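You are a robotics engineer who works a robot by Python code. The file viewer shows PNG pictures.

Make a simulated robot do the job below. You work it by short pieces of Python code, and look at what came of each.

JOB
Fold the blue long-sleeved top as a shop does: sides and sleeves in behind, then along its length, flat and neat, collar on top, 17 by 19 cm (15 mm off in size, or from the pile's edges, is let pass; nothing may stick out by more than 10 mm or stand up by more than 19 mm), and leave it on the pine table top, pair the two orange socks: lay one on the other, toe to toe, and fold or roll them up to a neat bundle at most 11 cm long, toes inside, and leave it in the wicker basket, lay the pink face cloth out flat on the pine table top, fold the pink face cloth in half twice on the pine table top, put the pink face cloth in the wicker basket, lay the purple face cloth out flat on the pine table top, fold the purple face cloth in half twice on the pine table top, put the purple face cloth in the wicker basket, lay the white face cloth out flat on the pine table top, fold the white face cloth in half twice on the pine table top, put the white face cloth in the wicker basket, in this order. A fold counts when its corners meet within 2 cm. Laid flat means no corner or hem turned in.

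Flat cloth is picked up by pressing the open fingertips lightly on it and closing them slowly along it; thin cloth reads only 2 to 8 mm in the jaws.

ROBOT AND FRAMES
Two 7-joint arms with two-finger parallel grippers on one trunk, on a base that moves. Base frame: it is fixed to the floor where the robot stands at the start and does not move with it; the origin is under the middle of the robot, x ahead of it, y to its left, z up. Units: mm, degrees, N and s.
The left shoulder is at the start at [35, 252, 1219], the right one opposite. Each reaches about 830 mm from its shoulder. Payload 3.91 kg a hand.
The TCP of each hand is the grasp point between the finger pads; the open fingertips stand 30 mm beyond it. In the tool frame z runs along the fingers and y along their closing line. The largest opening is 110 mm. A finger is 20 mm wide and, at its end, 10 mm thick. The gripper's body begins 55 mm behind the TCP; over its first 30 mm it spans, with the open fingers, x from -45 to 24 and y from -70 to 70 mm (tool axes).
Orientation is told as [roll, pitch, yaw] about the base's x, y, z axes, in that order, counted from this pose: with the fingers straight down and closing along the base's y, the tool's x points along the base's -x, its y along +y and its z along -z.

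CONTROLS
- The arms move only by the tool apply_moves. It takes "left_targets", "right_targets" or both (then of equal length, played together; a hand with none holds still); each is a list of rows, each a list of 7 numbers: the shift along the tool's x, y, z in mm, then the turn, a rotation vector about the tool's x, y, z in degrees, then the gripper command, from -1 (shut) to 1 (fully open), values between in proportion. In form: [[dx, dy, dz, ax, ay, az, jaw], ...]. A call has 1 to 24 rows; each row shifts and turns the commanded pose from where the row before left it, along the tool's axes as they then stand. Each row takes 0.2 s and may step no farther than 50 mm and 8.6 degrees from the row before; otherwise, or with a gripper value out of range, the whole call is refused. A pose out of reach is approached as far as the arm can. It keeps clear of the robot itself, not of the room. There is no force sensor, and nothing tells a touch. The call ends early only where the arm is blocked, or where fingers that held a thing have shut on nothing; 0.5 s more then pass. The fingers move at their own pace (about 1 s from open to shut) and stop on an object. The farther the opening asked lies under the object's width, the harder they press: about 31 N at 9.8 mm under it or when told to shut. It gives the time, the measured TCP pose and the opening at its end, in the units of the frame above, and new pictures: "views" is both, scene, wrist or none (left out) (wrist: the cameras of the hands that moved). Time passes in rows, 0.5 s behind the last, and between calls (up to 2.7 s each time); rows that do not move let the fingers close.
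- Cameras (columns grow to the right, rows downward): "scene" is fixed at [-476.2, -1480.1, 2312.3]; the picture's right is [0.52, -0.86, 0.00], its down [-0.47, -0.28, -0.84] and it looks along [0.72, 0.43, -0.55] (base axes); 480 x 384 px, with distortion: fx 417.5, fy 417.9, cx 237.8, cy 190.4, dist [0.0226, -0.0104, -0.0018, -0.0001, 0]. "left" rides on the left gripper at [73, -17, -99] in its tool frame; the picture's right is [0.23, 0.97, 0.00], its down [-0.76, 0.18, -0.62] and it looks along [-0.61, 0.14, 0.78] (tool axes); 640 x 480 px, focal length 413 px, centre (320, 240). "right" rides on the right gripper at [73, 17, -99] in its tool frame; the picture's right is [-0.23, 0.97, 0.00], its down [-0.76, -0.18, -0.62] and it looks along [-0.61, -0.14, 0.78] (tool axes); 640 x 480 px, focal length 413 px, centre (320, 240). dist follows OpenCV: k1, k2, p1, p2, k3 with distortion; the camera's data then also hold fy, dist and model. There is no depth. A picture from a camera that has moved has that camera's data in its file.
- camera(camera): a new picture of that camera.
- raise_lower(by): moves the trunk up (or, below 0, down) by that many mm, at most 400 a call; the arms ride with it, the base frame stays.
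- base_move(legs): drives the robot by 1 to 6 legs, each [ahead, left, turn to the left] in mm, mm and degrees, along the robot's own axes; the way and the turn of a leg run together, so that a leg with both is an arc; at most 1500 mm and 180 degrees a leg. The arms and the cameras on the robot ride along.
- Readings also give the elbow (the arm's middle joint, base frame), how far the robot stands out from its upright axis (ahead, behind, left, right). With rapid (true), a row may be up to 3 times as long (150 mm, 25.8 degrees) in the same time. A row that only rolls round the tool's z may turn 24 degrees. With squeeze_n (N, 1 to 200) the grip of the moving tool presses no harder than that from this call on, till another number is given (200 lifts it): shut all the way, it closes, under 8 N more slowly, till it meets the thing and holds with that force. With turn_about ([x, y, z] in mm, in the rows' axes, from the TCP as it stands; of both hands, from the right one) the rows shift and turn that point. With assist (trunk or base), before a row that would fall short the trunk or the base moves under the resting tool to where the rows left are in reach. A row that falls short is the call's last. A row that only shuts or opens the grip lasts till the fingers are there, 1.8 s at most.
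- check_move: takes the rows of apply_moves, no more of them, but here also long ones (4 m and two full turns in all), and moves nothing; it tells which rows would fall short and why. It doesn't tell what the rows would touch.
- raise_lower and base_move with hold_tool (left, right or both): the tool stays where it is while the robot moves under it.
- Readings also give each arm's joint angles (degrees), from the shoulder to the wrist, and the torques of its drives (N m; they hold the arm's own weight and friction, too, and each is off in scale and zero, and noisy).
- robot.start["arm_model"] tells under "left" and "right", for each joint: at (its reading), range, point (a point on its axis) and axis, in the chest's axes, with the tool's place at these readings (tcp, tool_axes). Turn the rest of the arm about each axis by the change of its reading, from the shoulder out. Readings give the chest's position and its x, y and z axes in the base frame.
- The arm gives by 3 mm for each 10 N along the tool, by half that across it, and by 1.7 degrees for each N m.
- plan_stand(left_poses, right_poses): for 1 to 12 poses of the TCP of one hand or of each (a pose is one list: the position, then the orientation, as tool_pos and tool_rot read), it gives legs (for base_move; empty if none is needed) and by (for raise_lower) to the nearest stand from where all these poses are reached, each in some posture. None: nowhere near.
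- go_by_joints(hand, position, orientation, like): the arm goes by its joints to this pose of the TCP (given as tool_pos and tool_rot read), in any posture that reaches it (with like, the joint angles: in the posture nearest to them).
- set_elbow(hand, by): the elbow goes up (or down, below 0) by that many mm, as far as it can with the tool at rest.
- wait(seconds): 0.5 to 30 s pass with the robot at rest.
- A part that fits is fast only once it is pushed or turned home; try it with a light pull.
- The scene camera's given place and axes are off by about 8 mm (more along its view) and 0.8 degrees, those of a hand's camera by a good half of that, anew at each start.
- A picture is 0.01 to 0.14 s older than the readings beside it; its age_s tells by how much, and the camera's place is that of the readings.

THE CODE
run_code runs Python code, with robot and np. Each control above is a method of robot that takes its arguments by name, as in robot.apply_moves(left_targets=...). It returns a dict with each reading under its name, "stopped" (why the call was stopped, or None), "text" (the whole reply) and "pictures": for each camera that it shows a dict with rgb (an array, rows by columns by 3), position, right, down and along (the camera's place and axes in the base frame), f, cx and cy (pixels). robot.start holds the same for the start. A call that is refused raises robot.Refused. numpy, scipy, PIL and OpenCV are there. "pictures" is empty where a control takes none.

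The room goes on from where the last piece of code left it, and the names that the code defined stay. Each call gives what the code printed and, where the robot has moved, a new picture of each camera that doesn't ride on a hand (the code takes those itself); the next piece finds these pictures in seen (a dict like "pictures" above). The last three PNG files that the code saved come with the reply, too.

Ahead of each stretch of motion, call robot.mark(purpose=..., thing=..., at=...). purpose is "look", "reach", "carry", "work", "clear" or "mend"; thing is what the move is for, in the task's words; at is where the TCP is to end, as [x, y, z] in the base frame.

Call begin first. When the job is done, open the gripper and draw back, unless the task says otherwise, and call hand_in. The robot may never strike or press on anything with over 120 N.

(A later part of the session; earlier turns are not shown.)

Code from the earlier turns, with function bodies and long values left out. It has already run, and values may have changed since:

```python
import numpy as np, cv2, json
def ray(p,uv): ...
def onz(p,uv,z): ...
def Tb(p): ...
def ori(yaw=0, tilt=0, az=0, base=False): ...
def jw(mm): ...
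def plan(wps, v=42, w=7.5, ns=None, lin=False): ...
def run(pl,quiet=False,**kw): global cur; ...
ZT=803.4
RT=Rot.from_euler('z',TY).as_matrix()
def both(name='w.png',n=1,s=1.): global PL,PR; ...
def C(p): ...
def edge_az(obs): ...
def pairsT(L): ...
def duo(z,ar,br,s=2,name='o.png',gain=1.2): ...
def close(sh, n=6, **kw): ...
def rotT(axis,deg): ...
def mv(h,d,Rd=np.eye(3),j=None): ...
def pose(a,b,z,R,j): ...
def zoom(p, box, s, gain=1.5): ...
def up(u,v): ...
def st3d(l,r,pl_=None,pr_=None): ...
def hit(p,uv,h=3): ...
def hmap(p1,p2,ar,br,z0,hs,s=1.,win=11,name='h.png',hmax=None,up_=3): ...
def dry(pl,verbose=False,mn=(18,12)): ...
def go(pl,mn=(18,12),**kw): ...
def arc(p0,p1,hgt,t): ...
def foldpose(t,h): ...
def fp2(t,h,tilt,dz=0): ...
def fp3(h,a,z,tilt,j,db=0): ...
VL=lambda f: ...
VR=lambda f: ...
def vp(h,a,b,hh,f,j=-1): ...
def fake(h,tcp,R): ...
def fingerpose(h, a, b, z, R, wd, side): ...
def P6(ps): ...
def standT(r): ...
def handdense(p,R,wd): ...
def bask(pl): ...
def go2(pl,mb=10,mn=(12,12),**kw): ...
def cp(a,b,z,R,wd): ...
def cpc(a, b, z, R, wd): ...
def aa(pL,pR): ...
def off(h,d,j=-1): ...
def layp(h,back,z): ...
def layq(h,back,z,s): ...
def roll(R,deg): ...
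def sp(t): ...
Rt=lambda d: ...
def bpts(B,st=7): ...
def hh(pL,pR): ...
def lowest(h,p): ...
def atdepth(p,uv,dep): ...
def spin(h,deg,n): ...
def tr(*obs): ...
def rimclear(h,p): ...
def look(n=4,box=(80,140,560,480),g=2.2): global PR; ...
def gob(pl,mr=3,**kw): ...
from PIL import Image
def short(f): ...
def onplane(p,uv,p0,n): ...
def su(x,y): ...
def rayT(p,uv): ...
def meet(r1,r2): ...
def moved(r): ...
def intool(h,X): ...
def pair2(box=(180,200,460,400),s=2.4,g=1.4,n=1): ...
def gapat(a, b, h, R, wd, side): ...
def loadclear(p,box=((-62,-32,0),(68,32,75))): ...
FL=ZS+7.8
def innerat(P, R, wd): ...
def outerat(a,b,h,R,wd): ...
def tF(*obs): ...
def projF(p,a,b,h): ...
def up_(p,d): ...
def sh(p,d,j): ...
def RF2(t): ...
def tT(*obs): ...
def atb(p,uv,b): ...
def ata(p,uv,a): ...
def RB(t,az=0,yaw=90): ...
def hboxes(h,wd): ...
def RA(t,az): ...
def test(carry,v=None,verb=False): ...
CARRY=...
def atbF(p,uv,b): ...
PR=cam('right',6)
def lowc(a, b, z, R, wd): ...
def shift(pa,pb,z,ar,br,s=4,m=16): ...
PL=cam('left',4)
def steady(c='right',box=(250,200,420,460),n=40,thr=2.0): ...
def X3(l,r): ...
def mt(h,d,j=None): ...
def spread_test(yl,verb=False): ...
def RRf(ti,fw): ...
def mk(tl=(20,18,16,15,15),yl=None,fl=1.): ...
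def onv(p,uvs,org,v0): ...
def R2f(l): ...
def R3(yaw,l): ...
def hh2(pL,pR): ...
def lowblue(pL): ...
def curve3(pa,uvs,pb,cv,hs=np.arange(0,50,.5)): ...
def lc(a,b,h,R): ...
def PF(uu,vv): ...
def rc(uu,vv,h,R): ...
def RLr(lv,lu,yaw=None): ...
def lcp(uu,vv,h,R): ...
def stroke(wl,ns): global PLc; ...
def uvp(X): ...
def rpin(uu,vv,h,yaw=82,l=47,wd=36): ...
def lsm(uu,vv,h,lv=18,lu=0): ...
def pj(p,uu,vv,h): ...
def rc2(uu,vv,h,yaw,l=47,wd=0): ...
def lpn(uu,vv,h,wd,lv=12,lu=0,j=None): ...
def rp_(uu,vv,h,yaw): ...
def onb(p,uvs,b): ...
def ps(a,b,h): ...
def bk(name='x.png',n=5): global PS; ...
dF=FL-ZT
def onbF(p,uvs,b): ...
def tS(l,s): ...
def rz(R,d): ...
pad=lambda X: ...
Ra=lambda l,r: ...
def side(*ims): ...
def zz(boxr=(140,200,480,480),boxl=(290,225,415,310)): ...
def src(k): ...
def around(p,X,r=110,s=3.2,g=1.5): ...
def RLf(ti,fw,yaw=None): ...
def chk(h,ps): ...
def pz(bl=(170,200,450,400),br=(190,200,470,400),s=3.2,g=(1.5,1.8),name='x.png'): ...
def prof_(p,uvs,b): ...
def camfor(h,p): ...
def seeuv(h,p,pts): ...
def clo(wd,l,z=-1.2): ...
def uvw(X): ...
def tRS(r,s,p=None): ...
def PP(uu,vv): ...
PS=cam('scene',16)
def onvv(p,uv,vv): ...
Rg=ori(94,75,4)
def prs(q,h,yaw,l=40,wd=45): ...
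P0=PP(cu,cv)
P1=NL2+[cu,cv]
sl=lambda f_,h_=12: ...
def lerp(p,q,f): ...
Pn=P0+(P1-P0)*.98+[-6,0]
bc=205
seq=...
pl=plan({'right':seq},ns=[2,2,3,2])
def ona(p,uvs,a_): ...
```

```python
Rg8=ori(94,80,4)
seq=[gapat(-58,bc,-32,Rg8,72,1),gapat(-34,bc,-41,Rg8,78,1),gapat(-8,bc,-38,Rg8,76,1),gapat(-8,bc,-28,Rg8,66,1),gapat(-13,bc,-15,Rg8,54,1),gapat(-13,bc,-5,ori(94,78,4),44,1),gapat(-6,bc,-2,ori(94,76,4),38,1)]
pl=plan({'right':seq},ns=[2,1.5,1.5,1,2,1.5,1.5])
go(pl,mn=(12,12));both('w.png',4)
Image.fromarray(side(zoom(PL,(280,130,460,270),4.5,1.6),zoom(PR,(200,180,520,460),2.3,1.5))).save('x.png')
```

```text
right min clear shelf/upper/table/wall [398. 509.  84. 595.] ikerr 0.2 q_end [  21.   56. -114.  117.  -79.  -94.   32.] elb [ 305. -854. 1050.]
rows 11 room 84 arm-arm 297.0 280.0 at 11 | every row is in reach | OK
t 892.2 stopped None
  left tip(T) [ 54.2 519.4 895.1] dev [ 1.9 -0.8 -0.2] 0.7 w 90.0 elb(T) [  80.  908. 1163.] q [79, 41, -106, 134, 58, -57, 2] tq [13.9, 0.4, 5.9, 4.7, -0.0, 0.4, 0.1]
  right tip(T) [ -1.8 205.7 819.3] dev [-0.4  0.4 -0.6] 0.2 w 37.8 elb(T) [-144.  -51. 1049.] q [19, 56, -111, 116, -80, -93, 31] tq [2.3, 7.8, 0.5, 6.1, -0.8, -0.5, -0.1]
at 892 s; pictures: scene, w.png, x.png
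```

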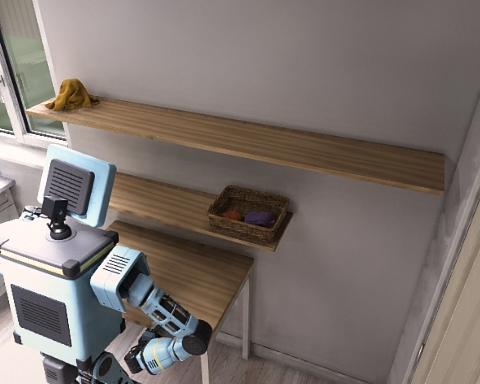

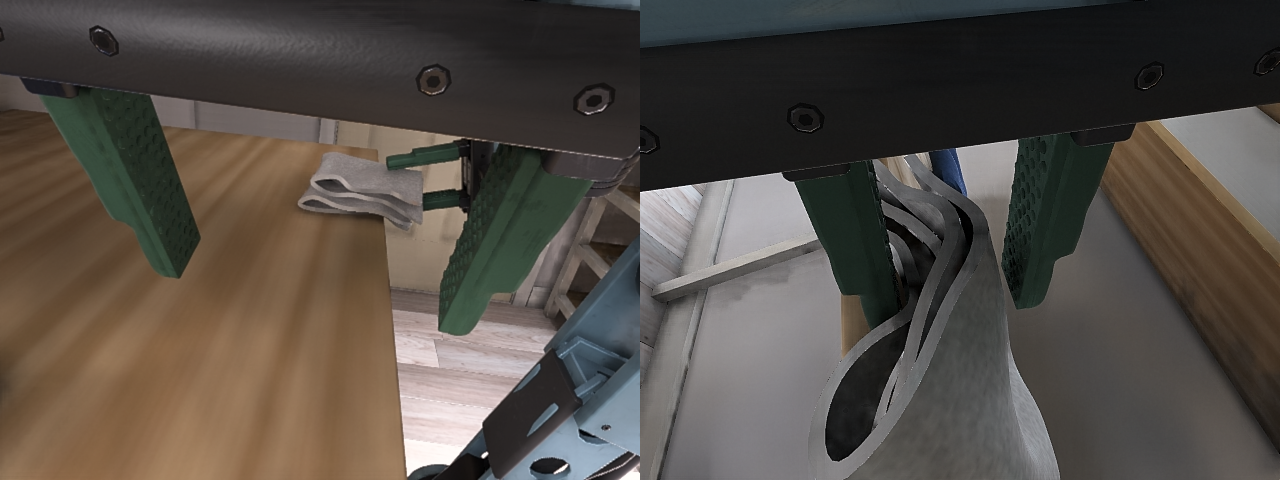

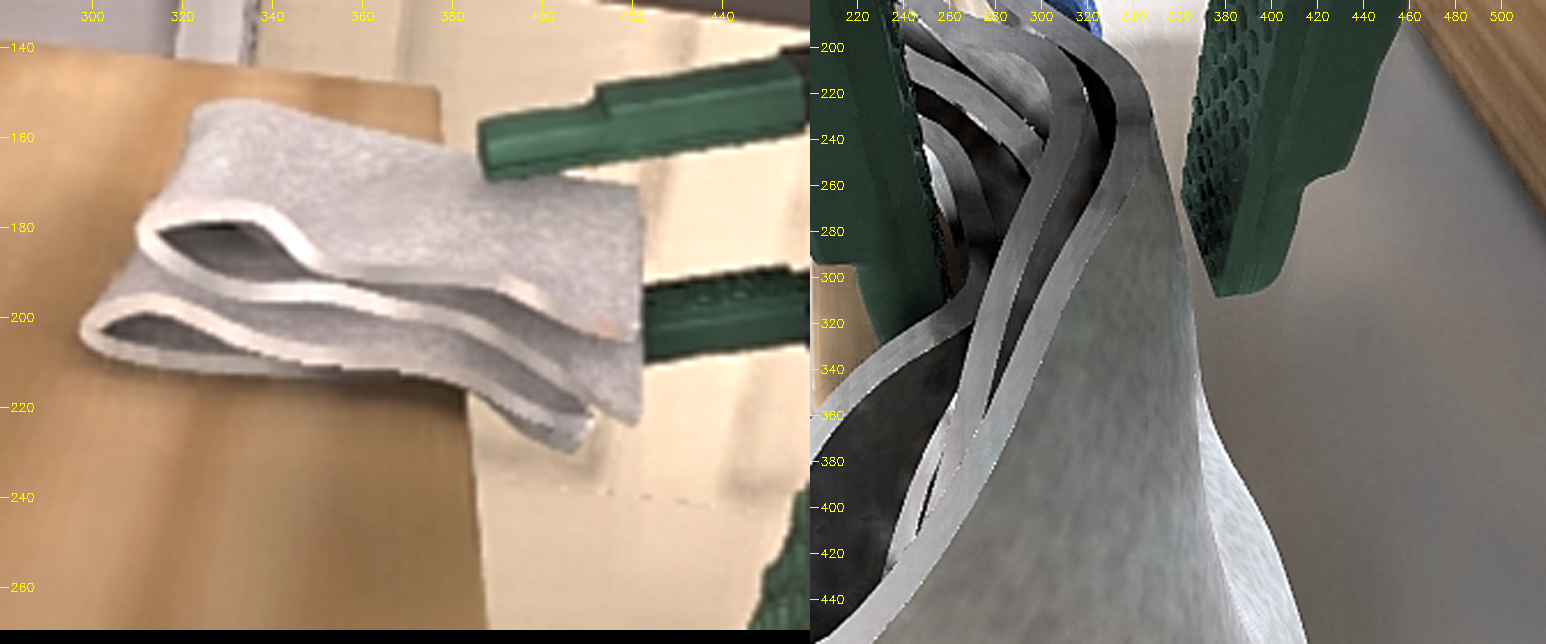

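```python
p_=gapat(-5.5,bc,-0.5,Rg,10,1)
pl=plan({'right':[p_,(p_[0],p_[1],-1),(p_[0],p_[1],-1)]},ns=[5,1,1],lin=True)
go(pl,mn=(12,12));both('w.png',3)
Image.fromarray(side(zoom(PL,(280,130,460,270),4.5,1.6),zoom(PR,(200,150,520,430),2.3,1.5))).save('x.png')
```

```text
right min clear shelf/upper/table/wall [404. 509.  88. 597.] ikerr 0.0 q_end [  18.   55. -111.  115.  -79.  -92.   33.] elb [ 297. -853. 1046.]
rows 7 room 88 arm-arm 280.0 280.0 at 0 | every row is in reach | OK
t 894.3 stopped None
  left tip(T) [ 53.9 519.4 895.1] dev [ 1.6 -0.7 -0.2] 0.7 w 90.0 elb(T) [  80.  908. 1163.] q [79, 41, -106, 134, 58, -57, 2] tq [13.9, 0.3, 5.9, 4.7, -0.0, 0.3, 0.1]
  right tip(T) [ -3.9 204.9 807.9] dev [ 0.2 -0.1  0. ] 0.4 w 11.4 elb(T) [-146.  -48. 1045.] q [18, 55, -111, 115, -79, -92, 33] tq [1.2, 8.5, -0.0, 5.3, -0.2, -0.1, -0.1]
at 894 s; pictures: scene, w.png, x.png
```

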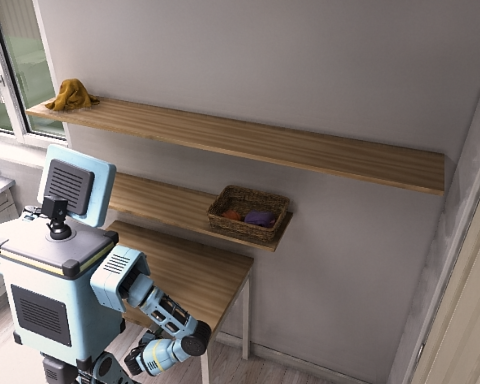

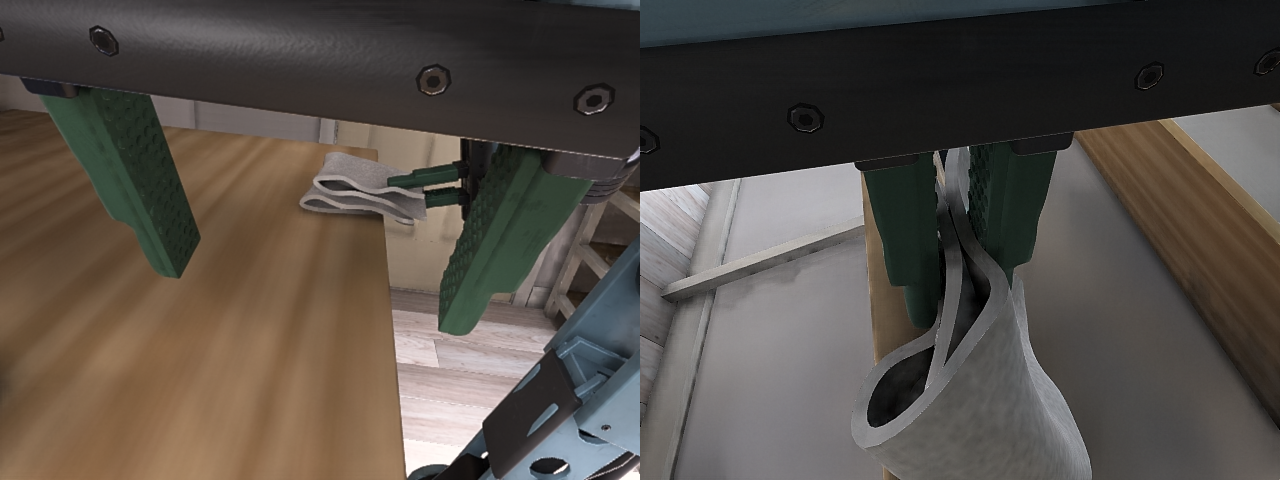

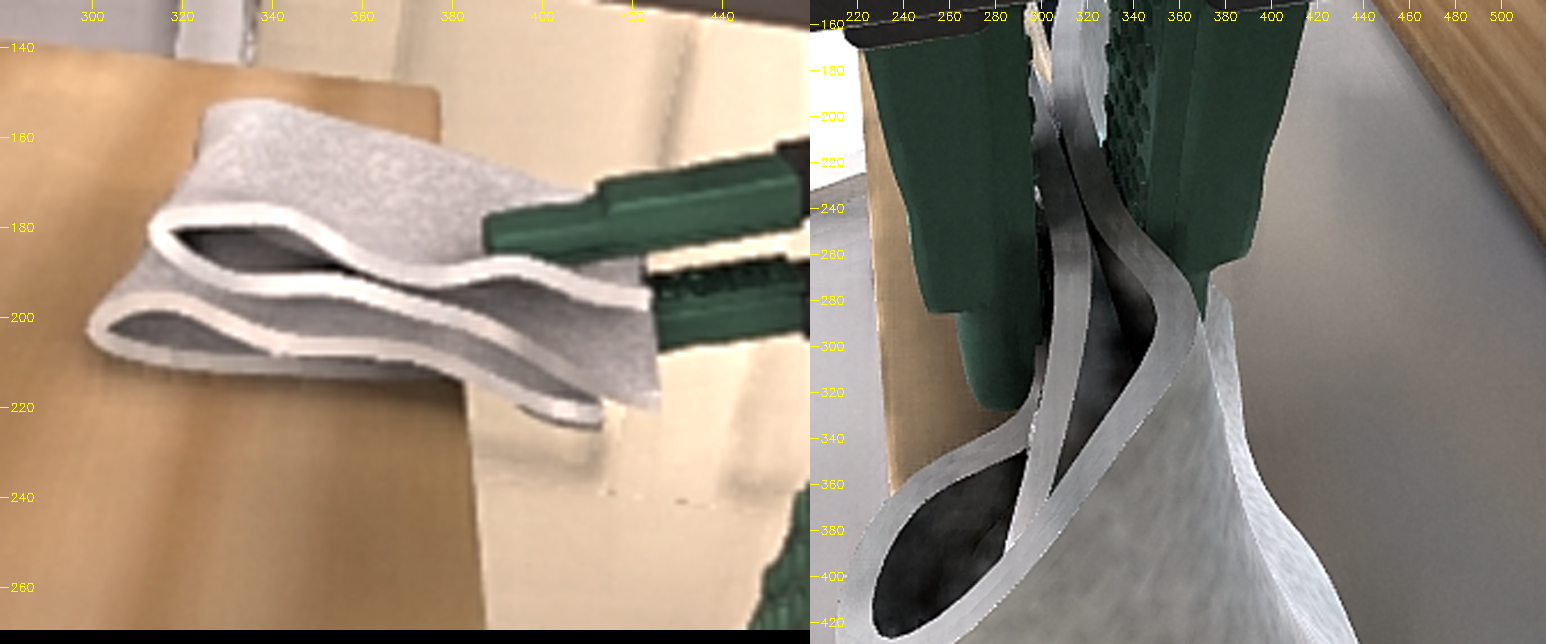

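```python
for p_ in (CARRY[5],CARRY[6]):
    Rt_=RT.T@p_[1];print(Tb(p_[0]+30*p_[1][:,2]).round(),round(np.degrees(np.arccos(-Rt_[2,2]))),round(np.degrees(np.arctan2(Rt_[1,2],Rt_[0,2]))))
C2=[pose(10,204,ZT+48,ori(94,75,4),-1),pose(58,192,ZT+122,ori(93,74,3),-1),pose(160,180,ZT+152,ori(90,68,0),-1),pose(226,172,ZT+168,ori(90,50,0),-1)]
C3=[pose(243,160,ZT+215,ori(90,33,0),-1),CARRY[5],CARRY[6],pose(282,-25,1350,ori(87,45,-3),-1),pose(345,-66,1358,RA(53,0),-1),pose(425,-74,1346,RA(53,0),-1),pose(472,-74,FL+162,RA(52,0),-1)]
L2_=[pose(58,516,ZT+100,ori(-96,24,-96),jw(88)),pose(85,500,ZT+125,ori(-95,25,-95),jw(82)),pose(140,470,ZT+170,ori(-92,27,-92),jw(72)),pose(185,445,ZT+210,ori(-90,28,-90),jw(64))]
Lp=[pose(205,425,ZT+250,ori(-88,28,-88),jw(64)),pose(208,410,1130,ori(-84,29,-84),jw(64)),pose(214,390,1230,ori(-78,29,-78),jw(64)),pose(222,360,1320,ori(-72,30,-72),jw(64)),pose(228,335,1360,ori(-68,30,-68),jw(64)),pose(232,315,1378,ori(-66,30,-66),jw(64)),pose(235,305,1382,ori(-65,30,-65),jw(64))]
pl=plan({'left':L2_+Lp,'right':C2+C3},v=[20,30,36,32,28,40,42,42,38,32,20])
print('rim',min(rimclear('right',p_)[0] for p_ in pl['right']))
dry(pl,mn=(12,12))
```

```text
[ 238.  140. 1110.] 27 0
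[ 240.   68. 1272.] 32 -3
rim 74
left min clear shelf/upper/table/wall [ 40.  35. 158. 306.] ikerr 0.2 q_end [129.  -2. -75.  66. 109. -84.  12.] elb [ 438. -106. 1438.]
right min clear shelf/upper/table/wall [ 57.  37.  82. 125.] ikerr 2.1 q_end [105.  55. -60.  59.  73. -71. -89.] elb [ 476. -826. 1299.]
rows 30 room 35 arm-arm 280.0 211.0 at 14 | every row is in reach | OK
at 894 s; pictures: scene
```

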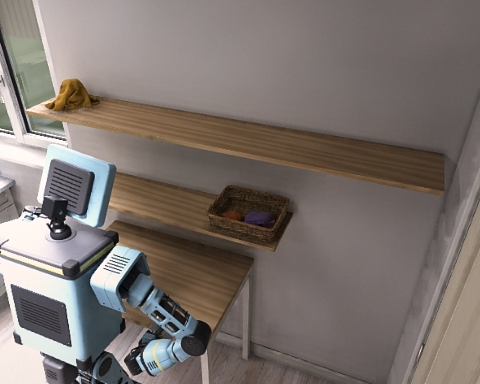

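```python
robot.mark(purpose='carry',thing='white face cloth',at=list(pose(409,-74,FL+66,RA(45,0),-1)[0]))
run(pl);steady();bk()
```

```text
t 901.4 stopped None
  left tip(T) [ 237.2  305.2 1382.5] dev [2.1 0.1 0.5] 0.4 w 63.9 elb(T) [ 106.  668. 1435.] q [129, -3, -74, 65, 108, -85, 12] tq [17.4, 4.2, 6.4, -1.1, -0.2, 0.5, 0.1]
  right tip(T) [ 471.   -74.7 1320.9] dev [-0.8 -0.8 -1.3] 0.5 w 11.1 elb(T) [  36.  -49. 1298.] q [104, 55, -59, 59, 73, -71, -90] tq [18.9, 0.1, 6.2, 2.9, -0.1, 1.1, -0.1]
pics 4 d 0.0
at 902 s; pictures: scene, w.png, x.png
```

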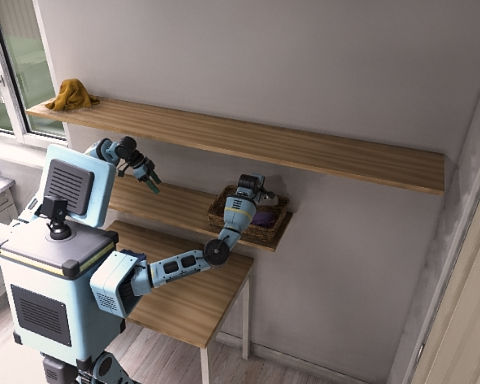

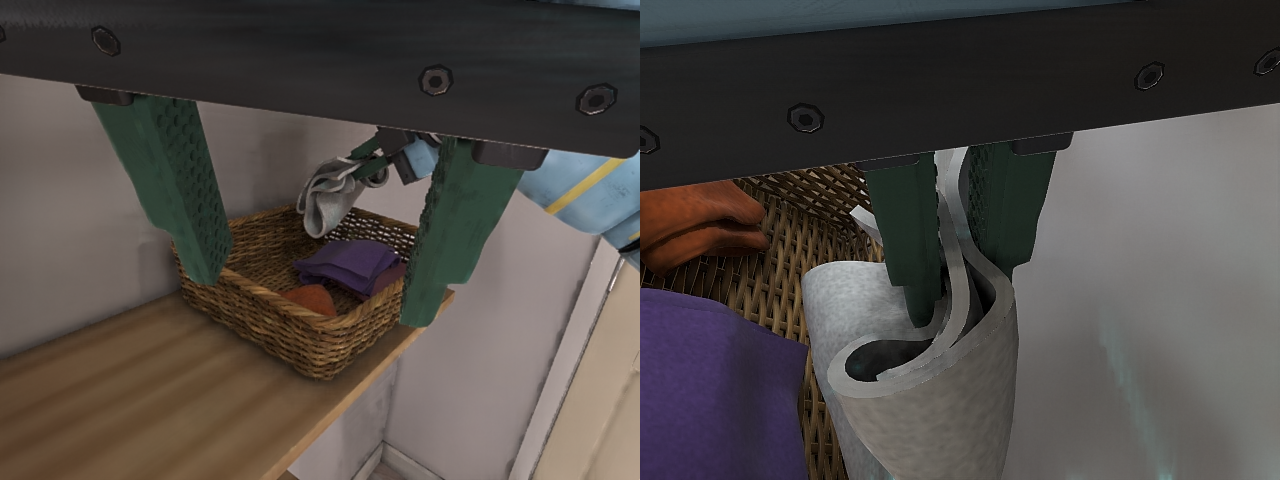

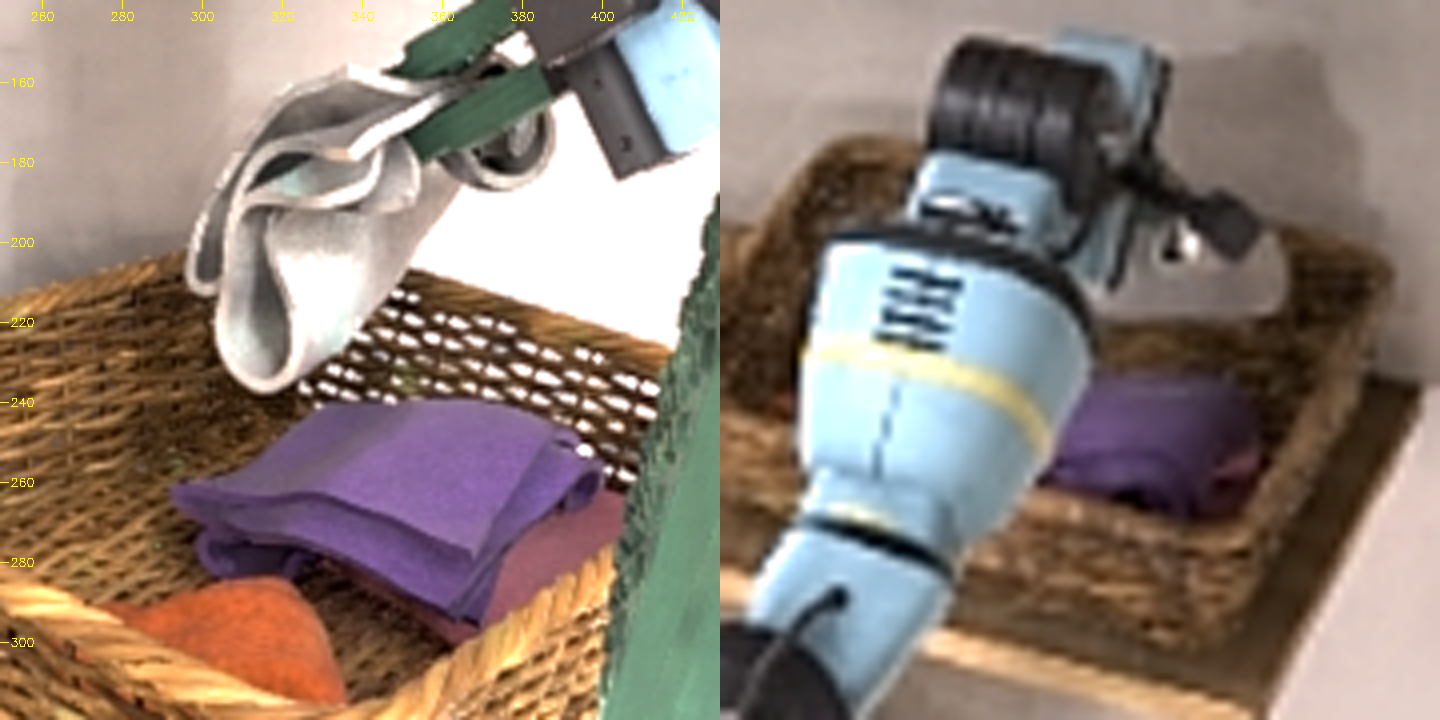

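```python
both('w.png',10)
Image.fromarray(side(zoom(PL,(285,140,400,250),8,1.7),zoom(PR,(140,140,400,480),2.6,1.7))).save('x.png')
print('bottom loop left end',tF((PL,(318,234)),(PR,(166,272))))
for b_ in (-25,-35): print(b_,onbF(PL,[(316,237),(300,212),(342,190),(353,188),(338,178),(338,158)],b_))
print('scene bottom',[ (Tb(onz(C(PS),[(259,205),(275,205)],FL+h_))-[0,0,FL]).round().tolist() for h_ in (60,75,90)])
print('purple far edge',hit(PR,[(168,347),(160,420),(168,478)],dF+33).tolist())
```

```text
bottom loop left end (array([460.9, -24.5,  88.9]), [1.9, 1.9])
-25 [[462.0, -25.0, 82], [494.0, -25.0, 110], [431.0, -25.0, 157], [415.0, -25.0, 164], [439.0, -25.0, 171], [443.0, -25.0, 196]]
-35 [[469.0, -35.0, 77], [502.0, -35.0, 106], [437.0, -35.0, 154], [421.0, -35.0, 161], [445.0, -35.0, 168], [449.0, -35.0, 194]]
scene bottom [[[500.0, -54.0, 60.0], [528.0, -123.0, 60.0]], [[479.0, -61.0, 75.0], [507.0, -129.0, 75.0]], [[459.0, -68.0, 90.0], [486.0, -135.0, 90.0]]]
purple far edge [[505.0, -27.7], [500.4, -70.6], [505.5, -98.1]]
at 902 s; pictures: w.png, x.png
```

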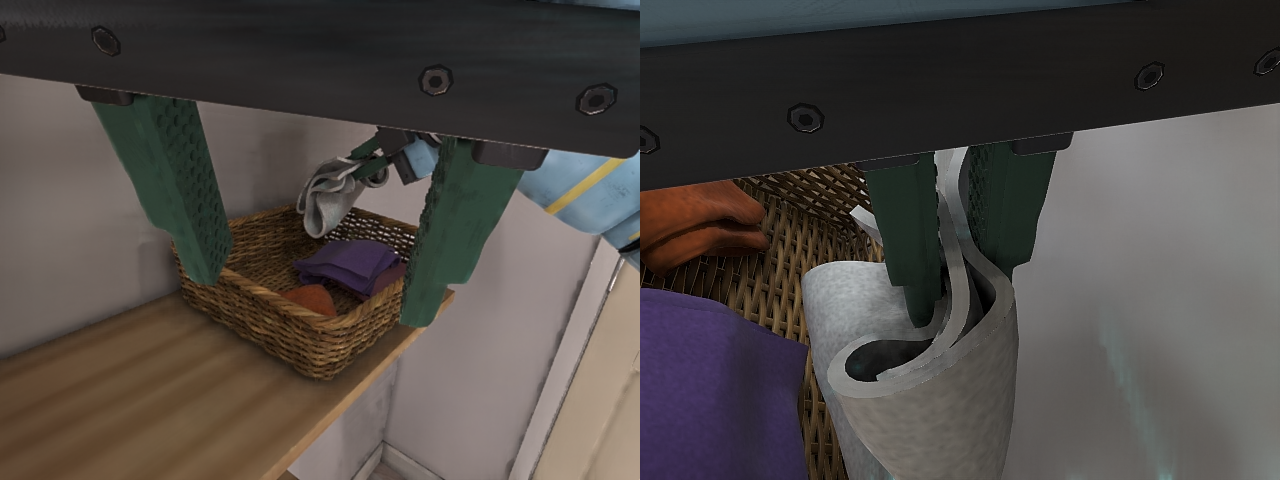

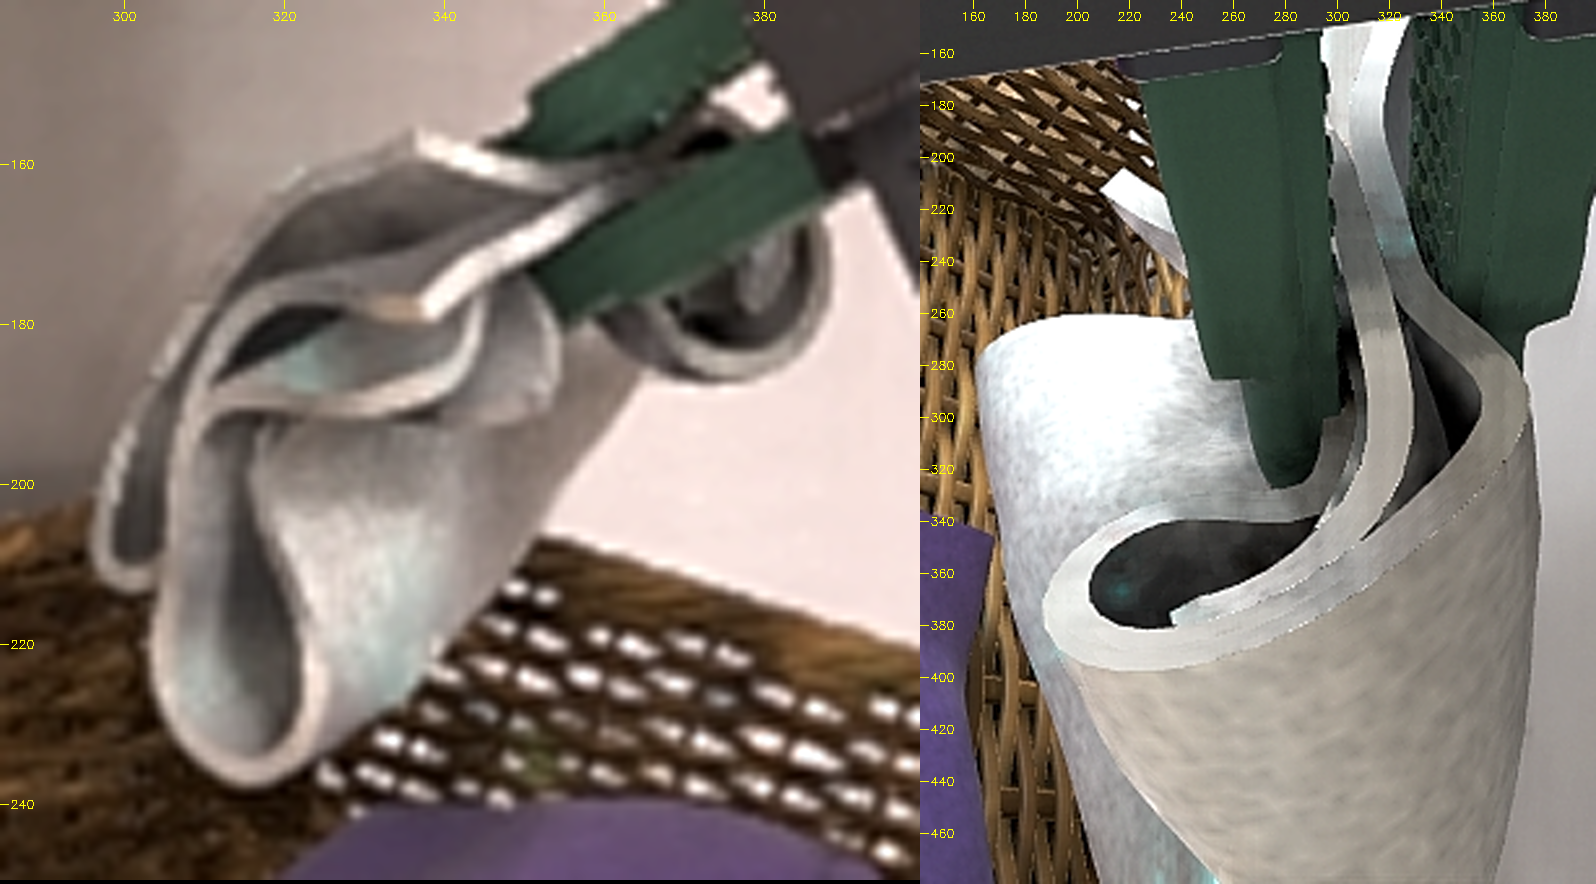

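```python
seq=[pose(497,-74,FL+138,RA(48,-6),-1),pose(504,-74,FL+114,RA(44,-8),-1),pose(486,-74,FL+105,RA(44,-7),-1),pose(460,-74,FL+96,RA(45,-5),-1)]
gob(plan({'right':seq},ns=[2,2,2,2]));bk()
Image.fromarray(side(zoom(PL,(280,180,410,300),7,1.9),zoom(PR,(100,140,480,480),2.5,1.7))).save('y.png')
```

```text
rim 38
right min clear shelf/upper/table/wall [ 96.  42. 415.  90.] ikerr 0.0 q_end [ 99.  57. -62.  66.  70. -73. -80.] elb [ 469. -837. 1277.]
rows 8 room 46 arm-arm 285.0 253.0 at 4 | every row is in reach | OK
t 903.7 stopped None
  left tip(T) [ 236.9  305.4 1382.7] dev [1.8 0.2 0.7] 0.4 w 63.9 elb(T) [ 106.  668. 1436.] q [128, -3, -74, 65, 108, -85, 12] tq [18.1, 3.6, 6.1, -1.6, -0.2, 0.4, 0.1]
  right tip(T) [ 459.1  -74.9 1255.8] dev [-0.9 -1.  -0.5] 0.3 w 11.1 elb(T) [  25.  -59. 1279.] q [99, 58, -63, 66, 71, -72, -80] tq [18.6, 0.5, 7.6, 2.7, -0.1, 0.5, 0.1]
at 904 s; pictures: scene, w.png, x.png, y.png
```

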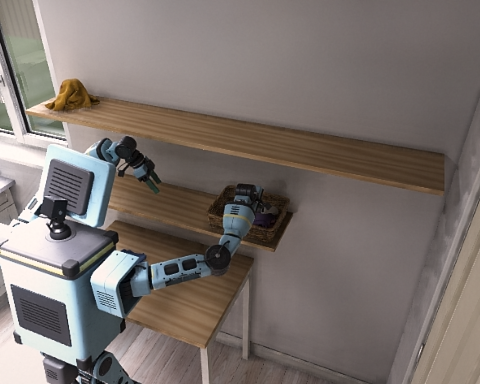

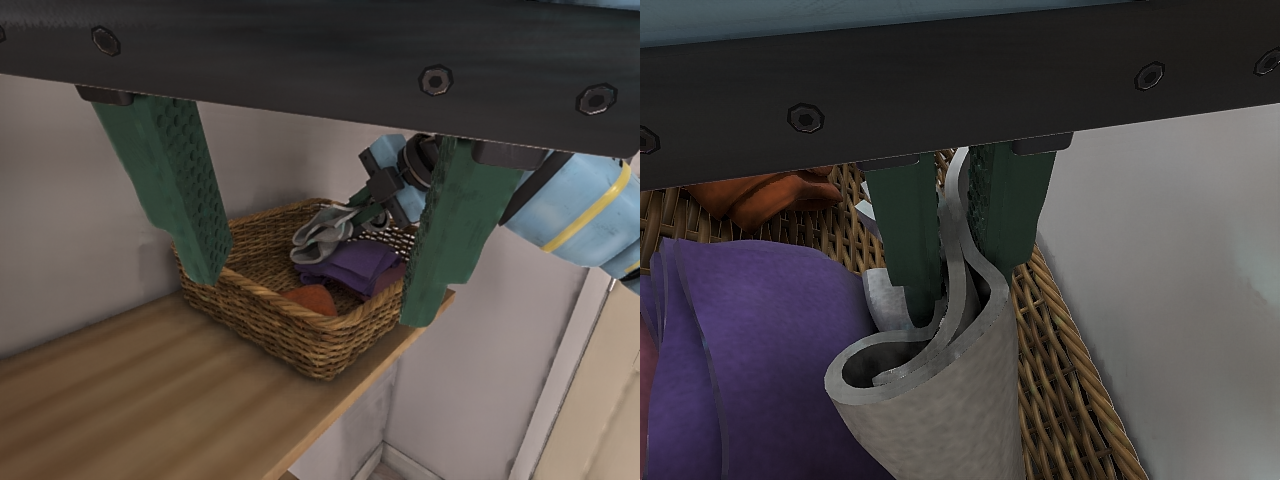

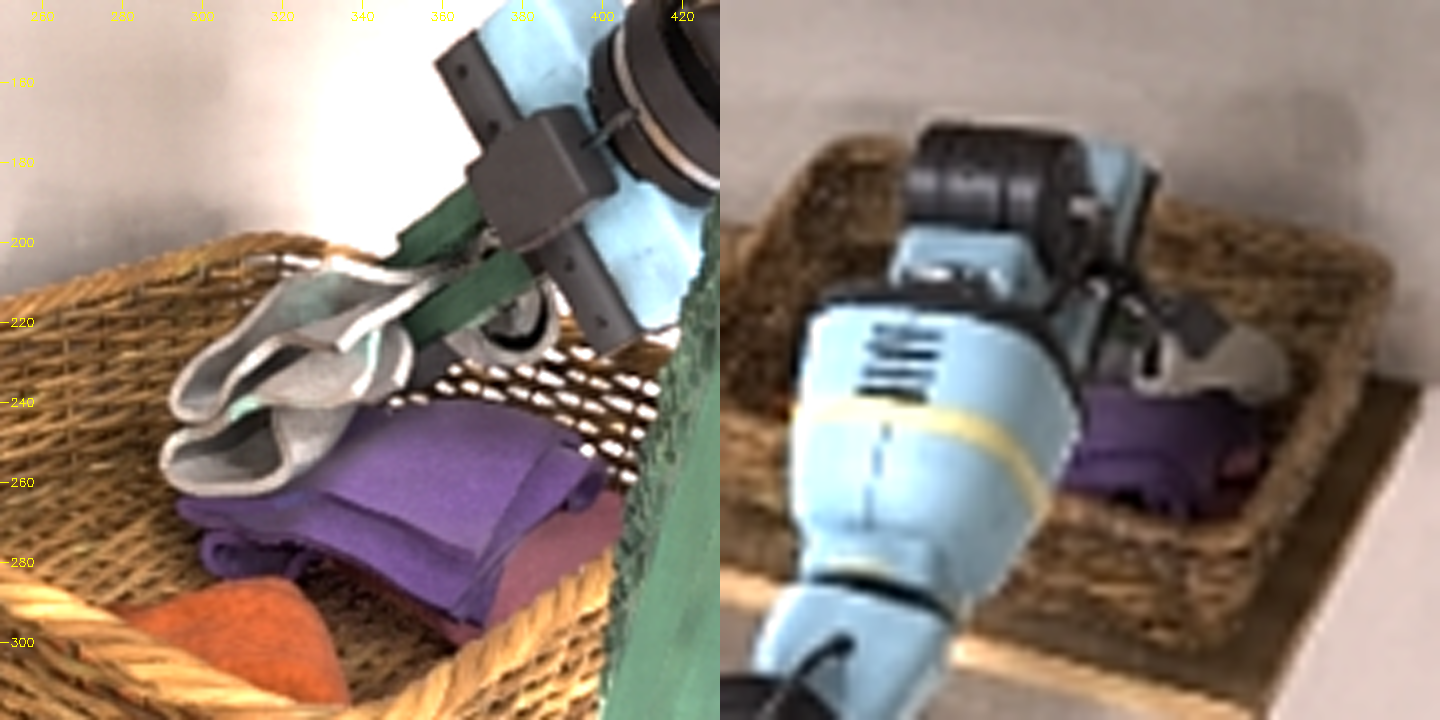

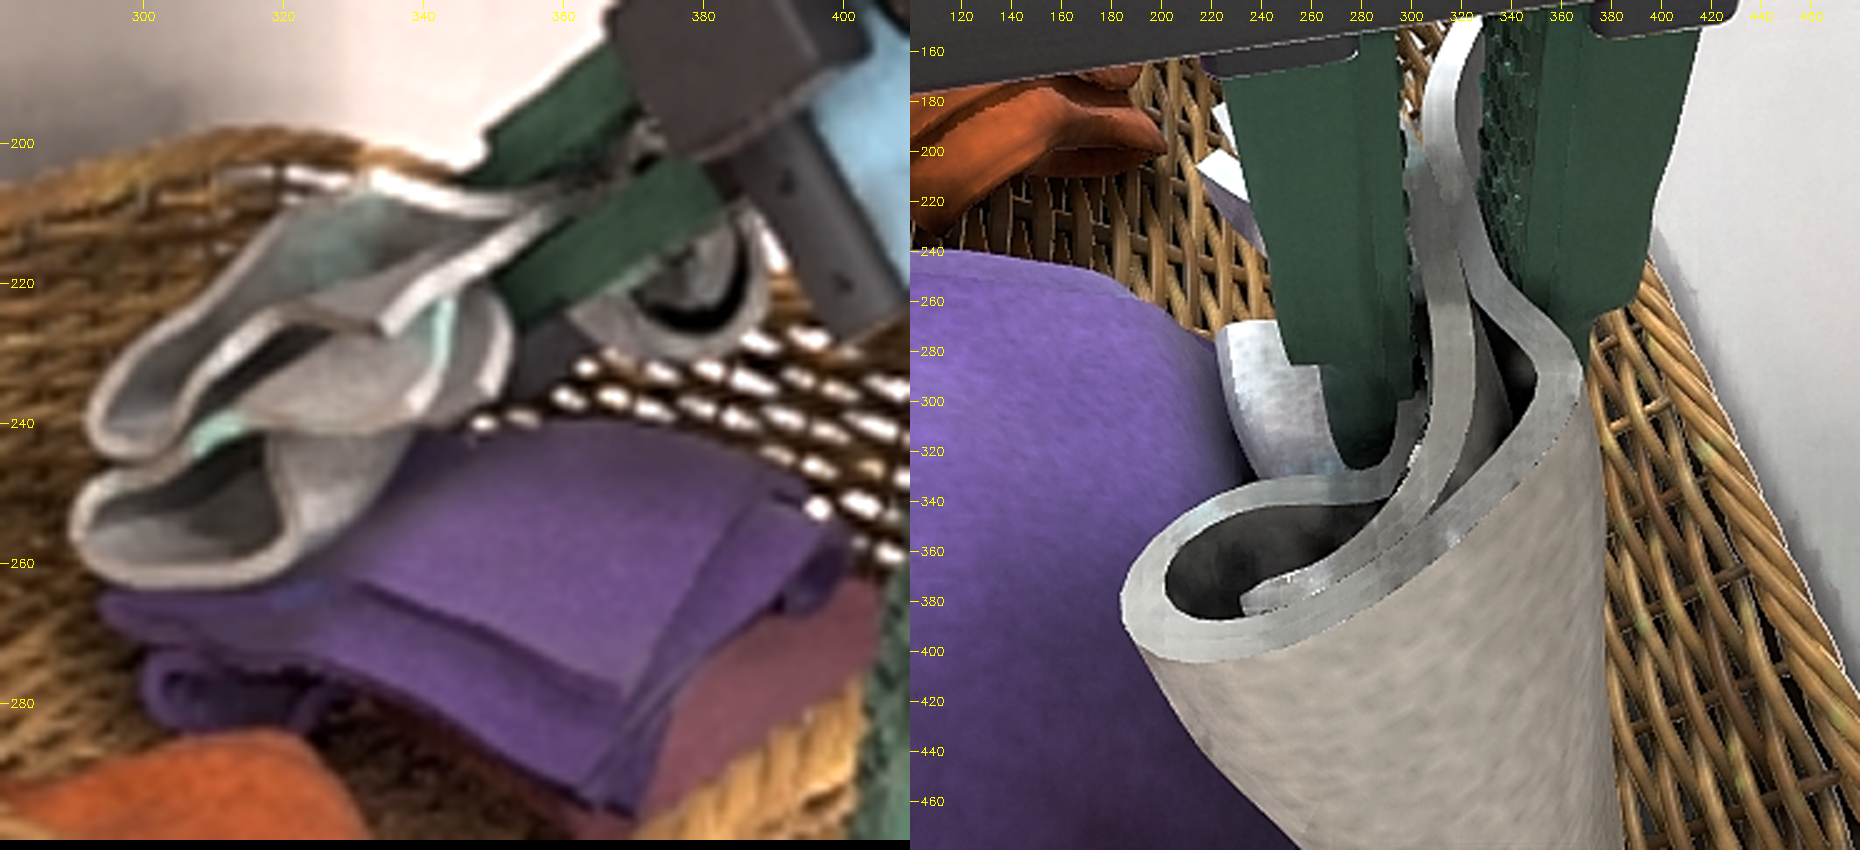

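```python
seq=[pose(441,-80,FL+93,RA(47,-3),-1),pose(424,-86,FL+88,RA(49,-2),-1)]
gob(plan({'right':seq},ns=[2,2]));bk()
Image.fromarray(side(zoom(PL,(280,190,420,300),6.5,1.9),zoom(PR,(100,140,480,480),2.5,1.7))).save('y.png')
```

```text
rim 21
right min clear shelf/upper/table/wall [ 88.  86. 409. 135.] ikerr 0.0 q_end [ 94.  67. -61.  78.  74. -67. -80.] elb [ 424. -875. 1265.]
rows 4 room 92 arm-arm 281.0 288.0 at 0 | every row is in reach | OK
t 905.1 stopped None
  left tip(T) [ 237.1  305.4 1382.6] dev [2.  0.3 0.6] 0.4 w 63.9 elb(T) [ 106.  668. 1436.] q [128, -3, -74, 65, 108, -85, 12] tq [18.0, 3.7, 6.2, -1.5, -0.2, 0.4, 0.1]
  right tip(T) [ 423.   -86.7 1248. ] dev [-0.9 -0.7 -0.2] 0.3 w 11.1 elb(T) [ -22.  -90. 1264.] q [94, 67, -60, 77, 74, -68, -80] tq [16.8, 1.3, 8.6, 1.5, -0.3, 0.8, -0.1]
at 905 s; pictures: scene, w.png, x.png, y.png
```

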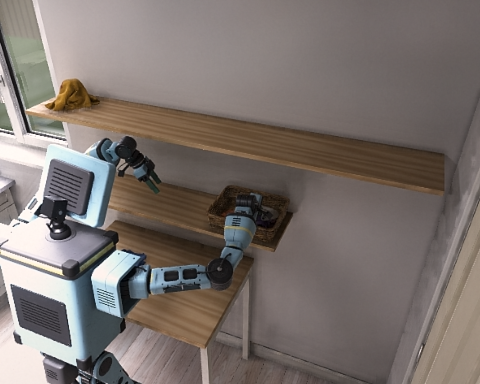

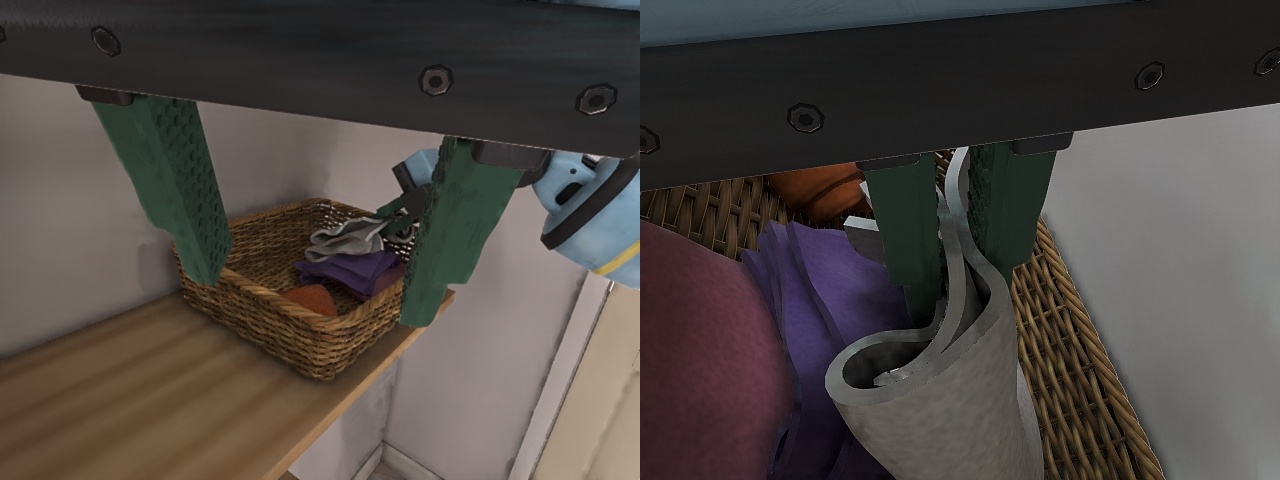

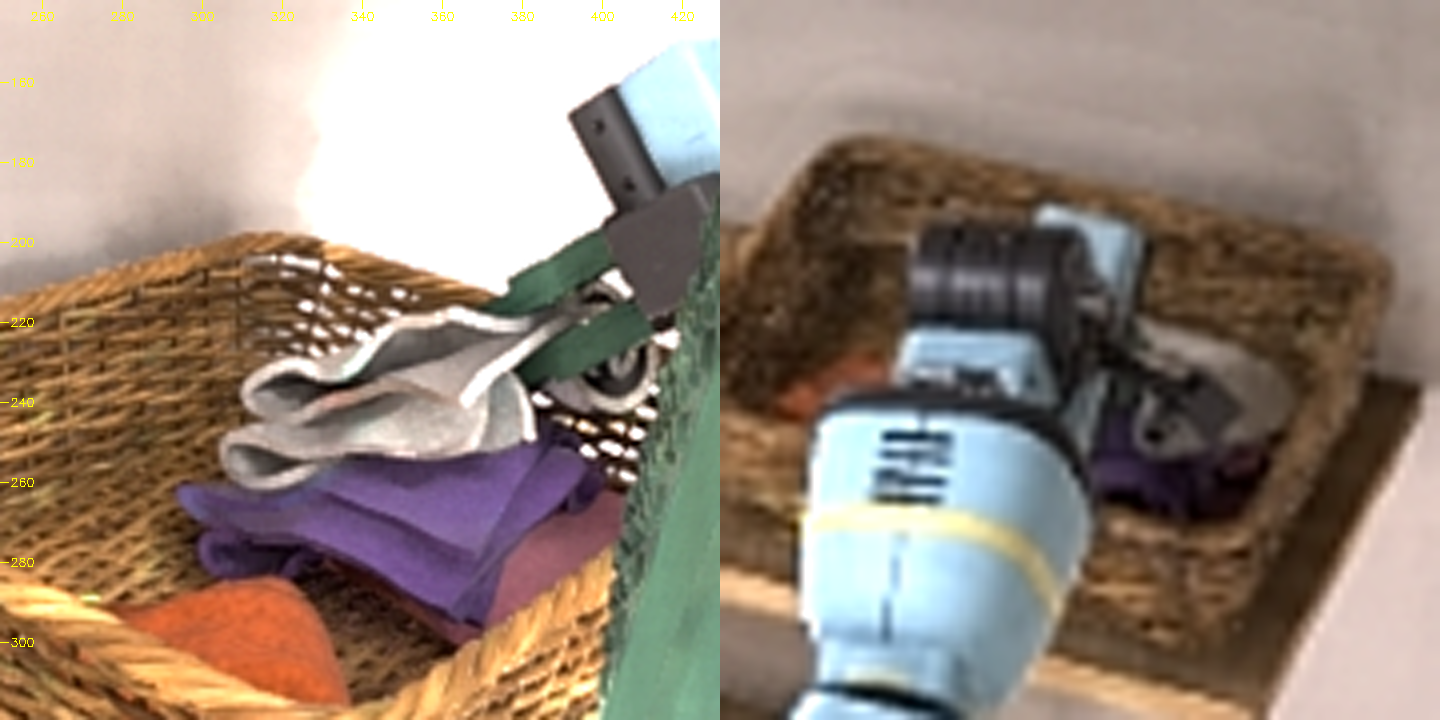

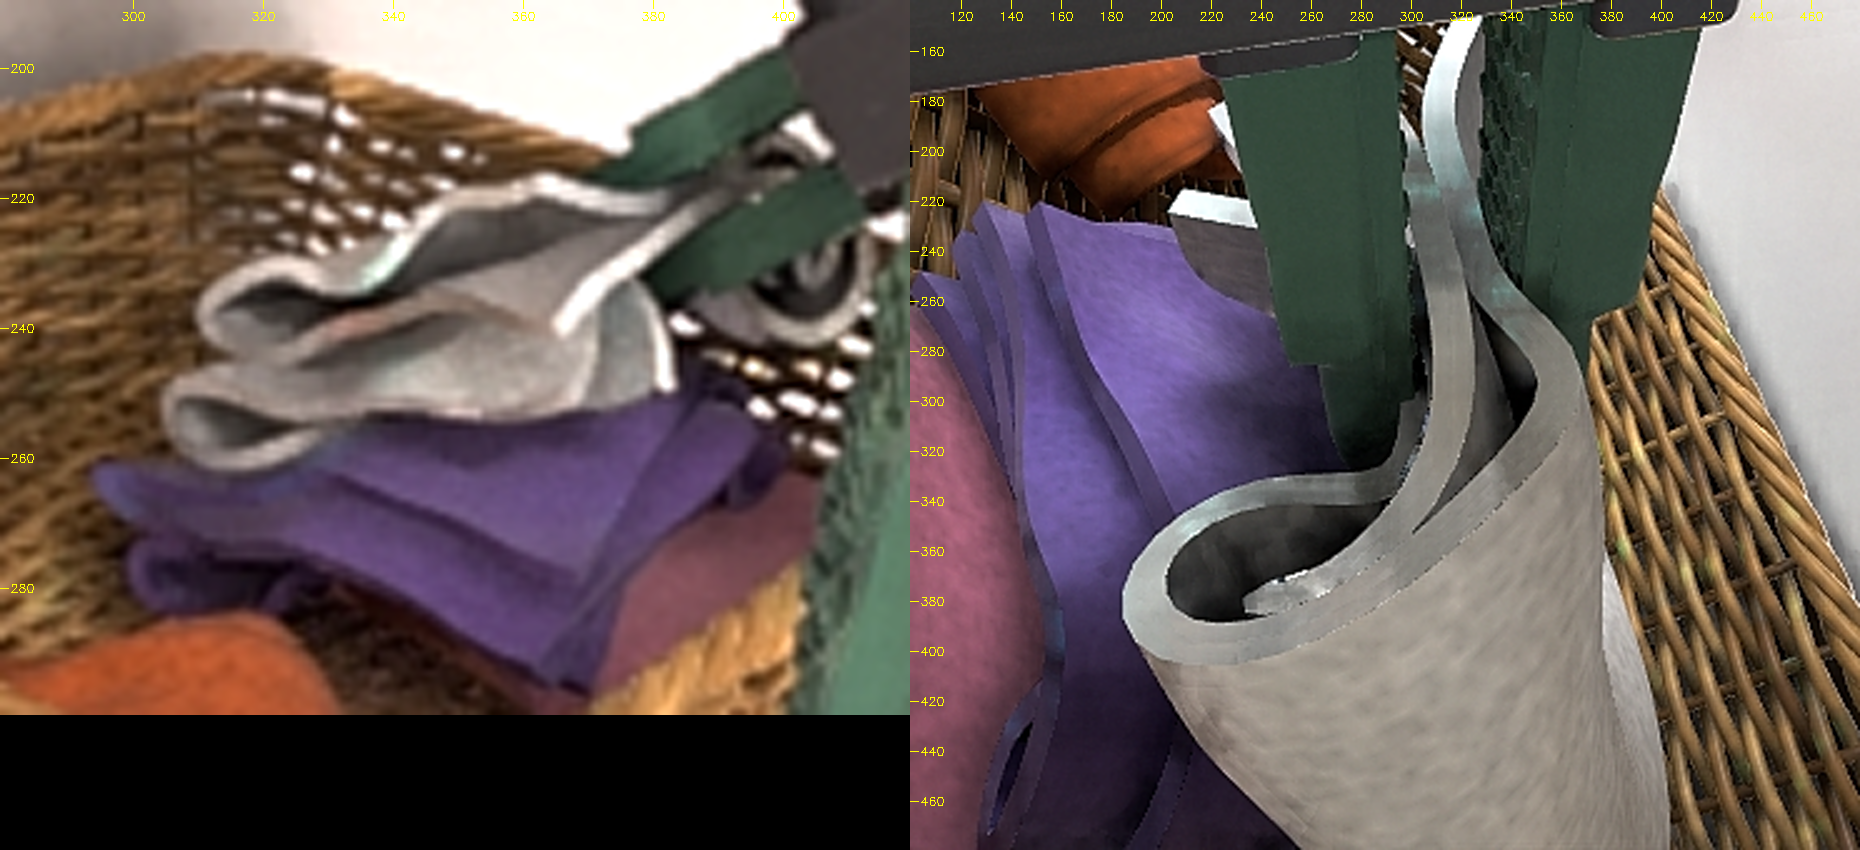

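```python
print('L1 corner',tF((PR,(205,221)),(PL,(382,249))))
print('L2 corner',tF((PR,(222,187)),(PL,(368,249))))
print('S low',tF((PR,(190,375)),(PL,(402,241))),tS((402,241),(264,220)))
print('S out',tF((PR,(245,400)),(PL,(413,231))))
for b_ in (-35,-42): print(b_,onbF(PL,[(363,217),(366,239),(368,249),(305,252),(311,237),(318,261)],b_))
print('purple top corner',tF((PR,(152,222)),(PL,(368,278))))
for a_,h_,l_ in [(412,70,49),(410,64,47),(408,62,44),(408,60,42)]: print(a_,h_,l_,rimclear('right',pose(a_,-72,FL+h_,RA(l_,0),-1))[0],rimclear('right',pose(a_-3,-72,FL+h_+5,RA(l_-4,0),jw(34)))[0])
```

```text
L1 corner (array([382.4, -66.1,  81.9]), [1.8, 1.8])
L2 corner (array([392.2, -45.7,  83.3]), [0.7, 0.7])
S low (array([ 375.8, -117.1,   81.1]), [0.3, 0.3]) (array([ 376.8, -121.1,   78.7]), [0.7, 0.7])
S out (array([ 370.5, -130.7,   98.5]), [4.1, 4.1])
-35 [[401.0, -35.0, 128], [392.0, -35.0, 100], [386.0, -35.0, 88], [487.0, -35.0, 48], [479.0, -35.0, 75], [462.0, -35.0, 43]]
-42 [[405.0, -42.0, 125], [395.0, -42.0, 97], [390.0, -42.0, 84], [492.0, -42.0, 44], [484.0, -42.0, 71], [467.0, -42.0, 39]]
purple top corner (array([384.2, -39.8,  46.9]), [3.0, 3.0])
412 70 49 14 5
410 64 47 13 3
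408 62 44 14 1
408 60 42 14 2
at 905 s; pictures: none, as the robot has not moved
```

```python
seq=[pose(415,-76,FL+85,RA(49,-1),-1),pose(407,-73,FL+75,RA(47,0),-1),pose(407,-73,FL+65,RA(45,0),-1)]
gob(plan({'right':seq},ns=[2,2,2]));bk()
Image.fromarray(side(zoom(PL,(280,200,420,305),6.5,1.9),zoom(PR,(100,140,480,480),2.5,1.7))).save('y.png')
```

```text
rim 14
right min clear shelf/upper/table/wall [ 65. 115. 405. 172.] ikerr 0.1 q_end [ 92.  69. -61.  81.  76. -69. -80.] elb [ 416. -881. 1260.]
rows 6 room 85 arm-arm 308.0 303.0 at 3 | every row is in reach | OK
t 906.9 stopped None
  left tip(T) [ 237.2  305.5 1382.5] dev [2.  0.4 0.5] 0.4 w 63.9 elb(T) [ 106.  668. 1436.] q [128, -3, -74, 65, 108, -85, 12] tq [18.1, 3.8, 6.3, -1.5, -0.1, 0.5, 0.1]
  right tip(T) [ 406.3  -73.5 1225.3] dev [-0.8 -0.5 -0. ] 0.4 w 11.1 elb(T) [ -32.  -94. 1259.] q [92, 69, -60, 81, 76, -69, -80] tq [15.6, 2.4, 8.0, 0.9, -0.1, 0.4, -0.1]
at 907 s; pictures: scene, w.png, x.png, y.png
```

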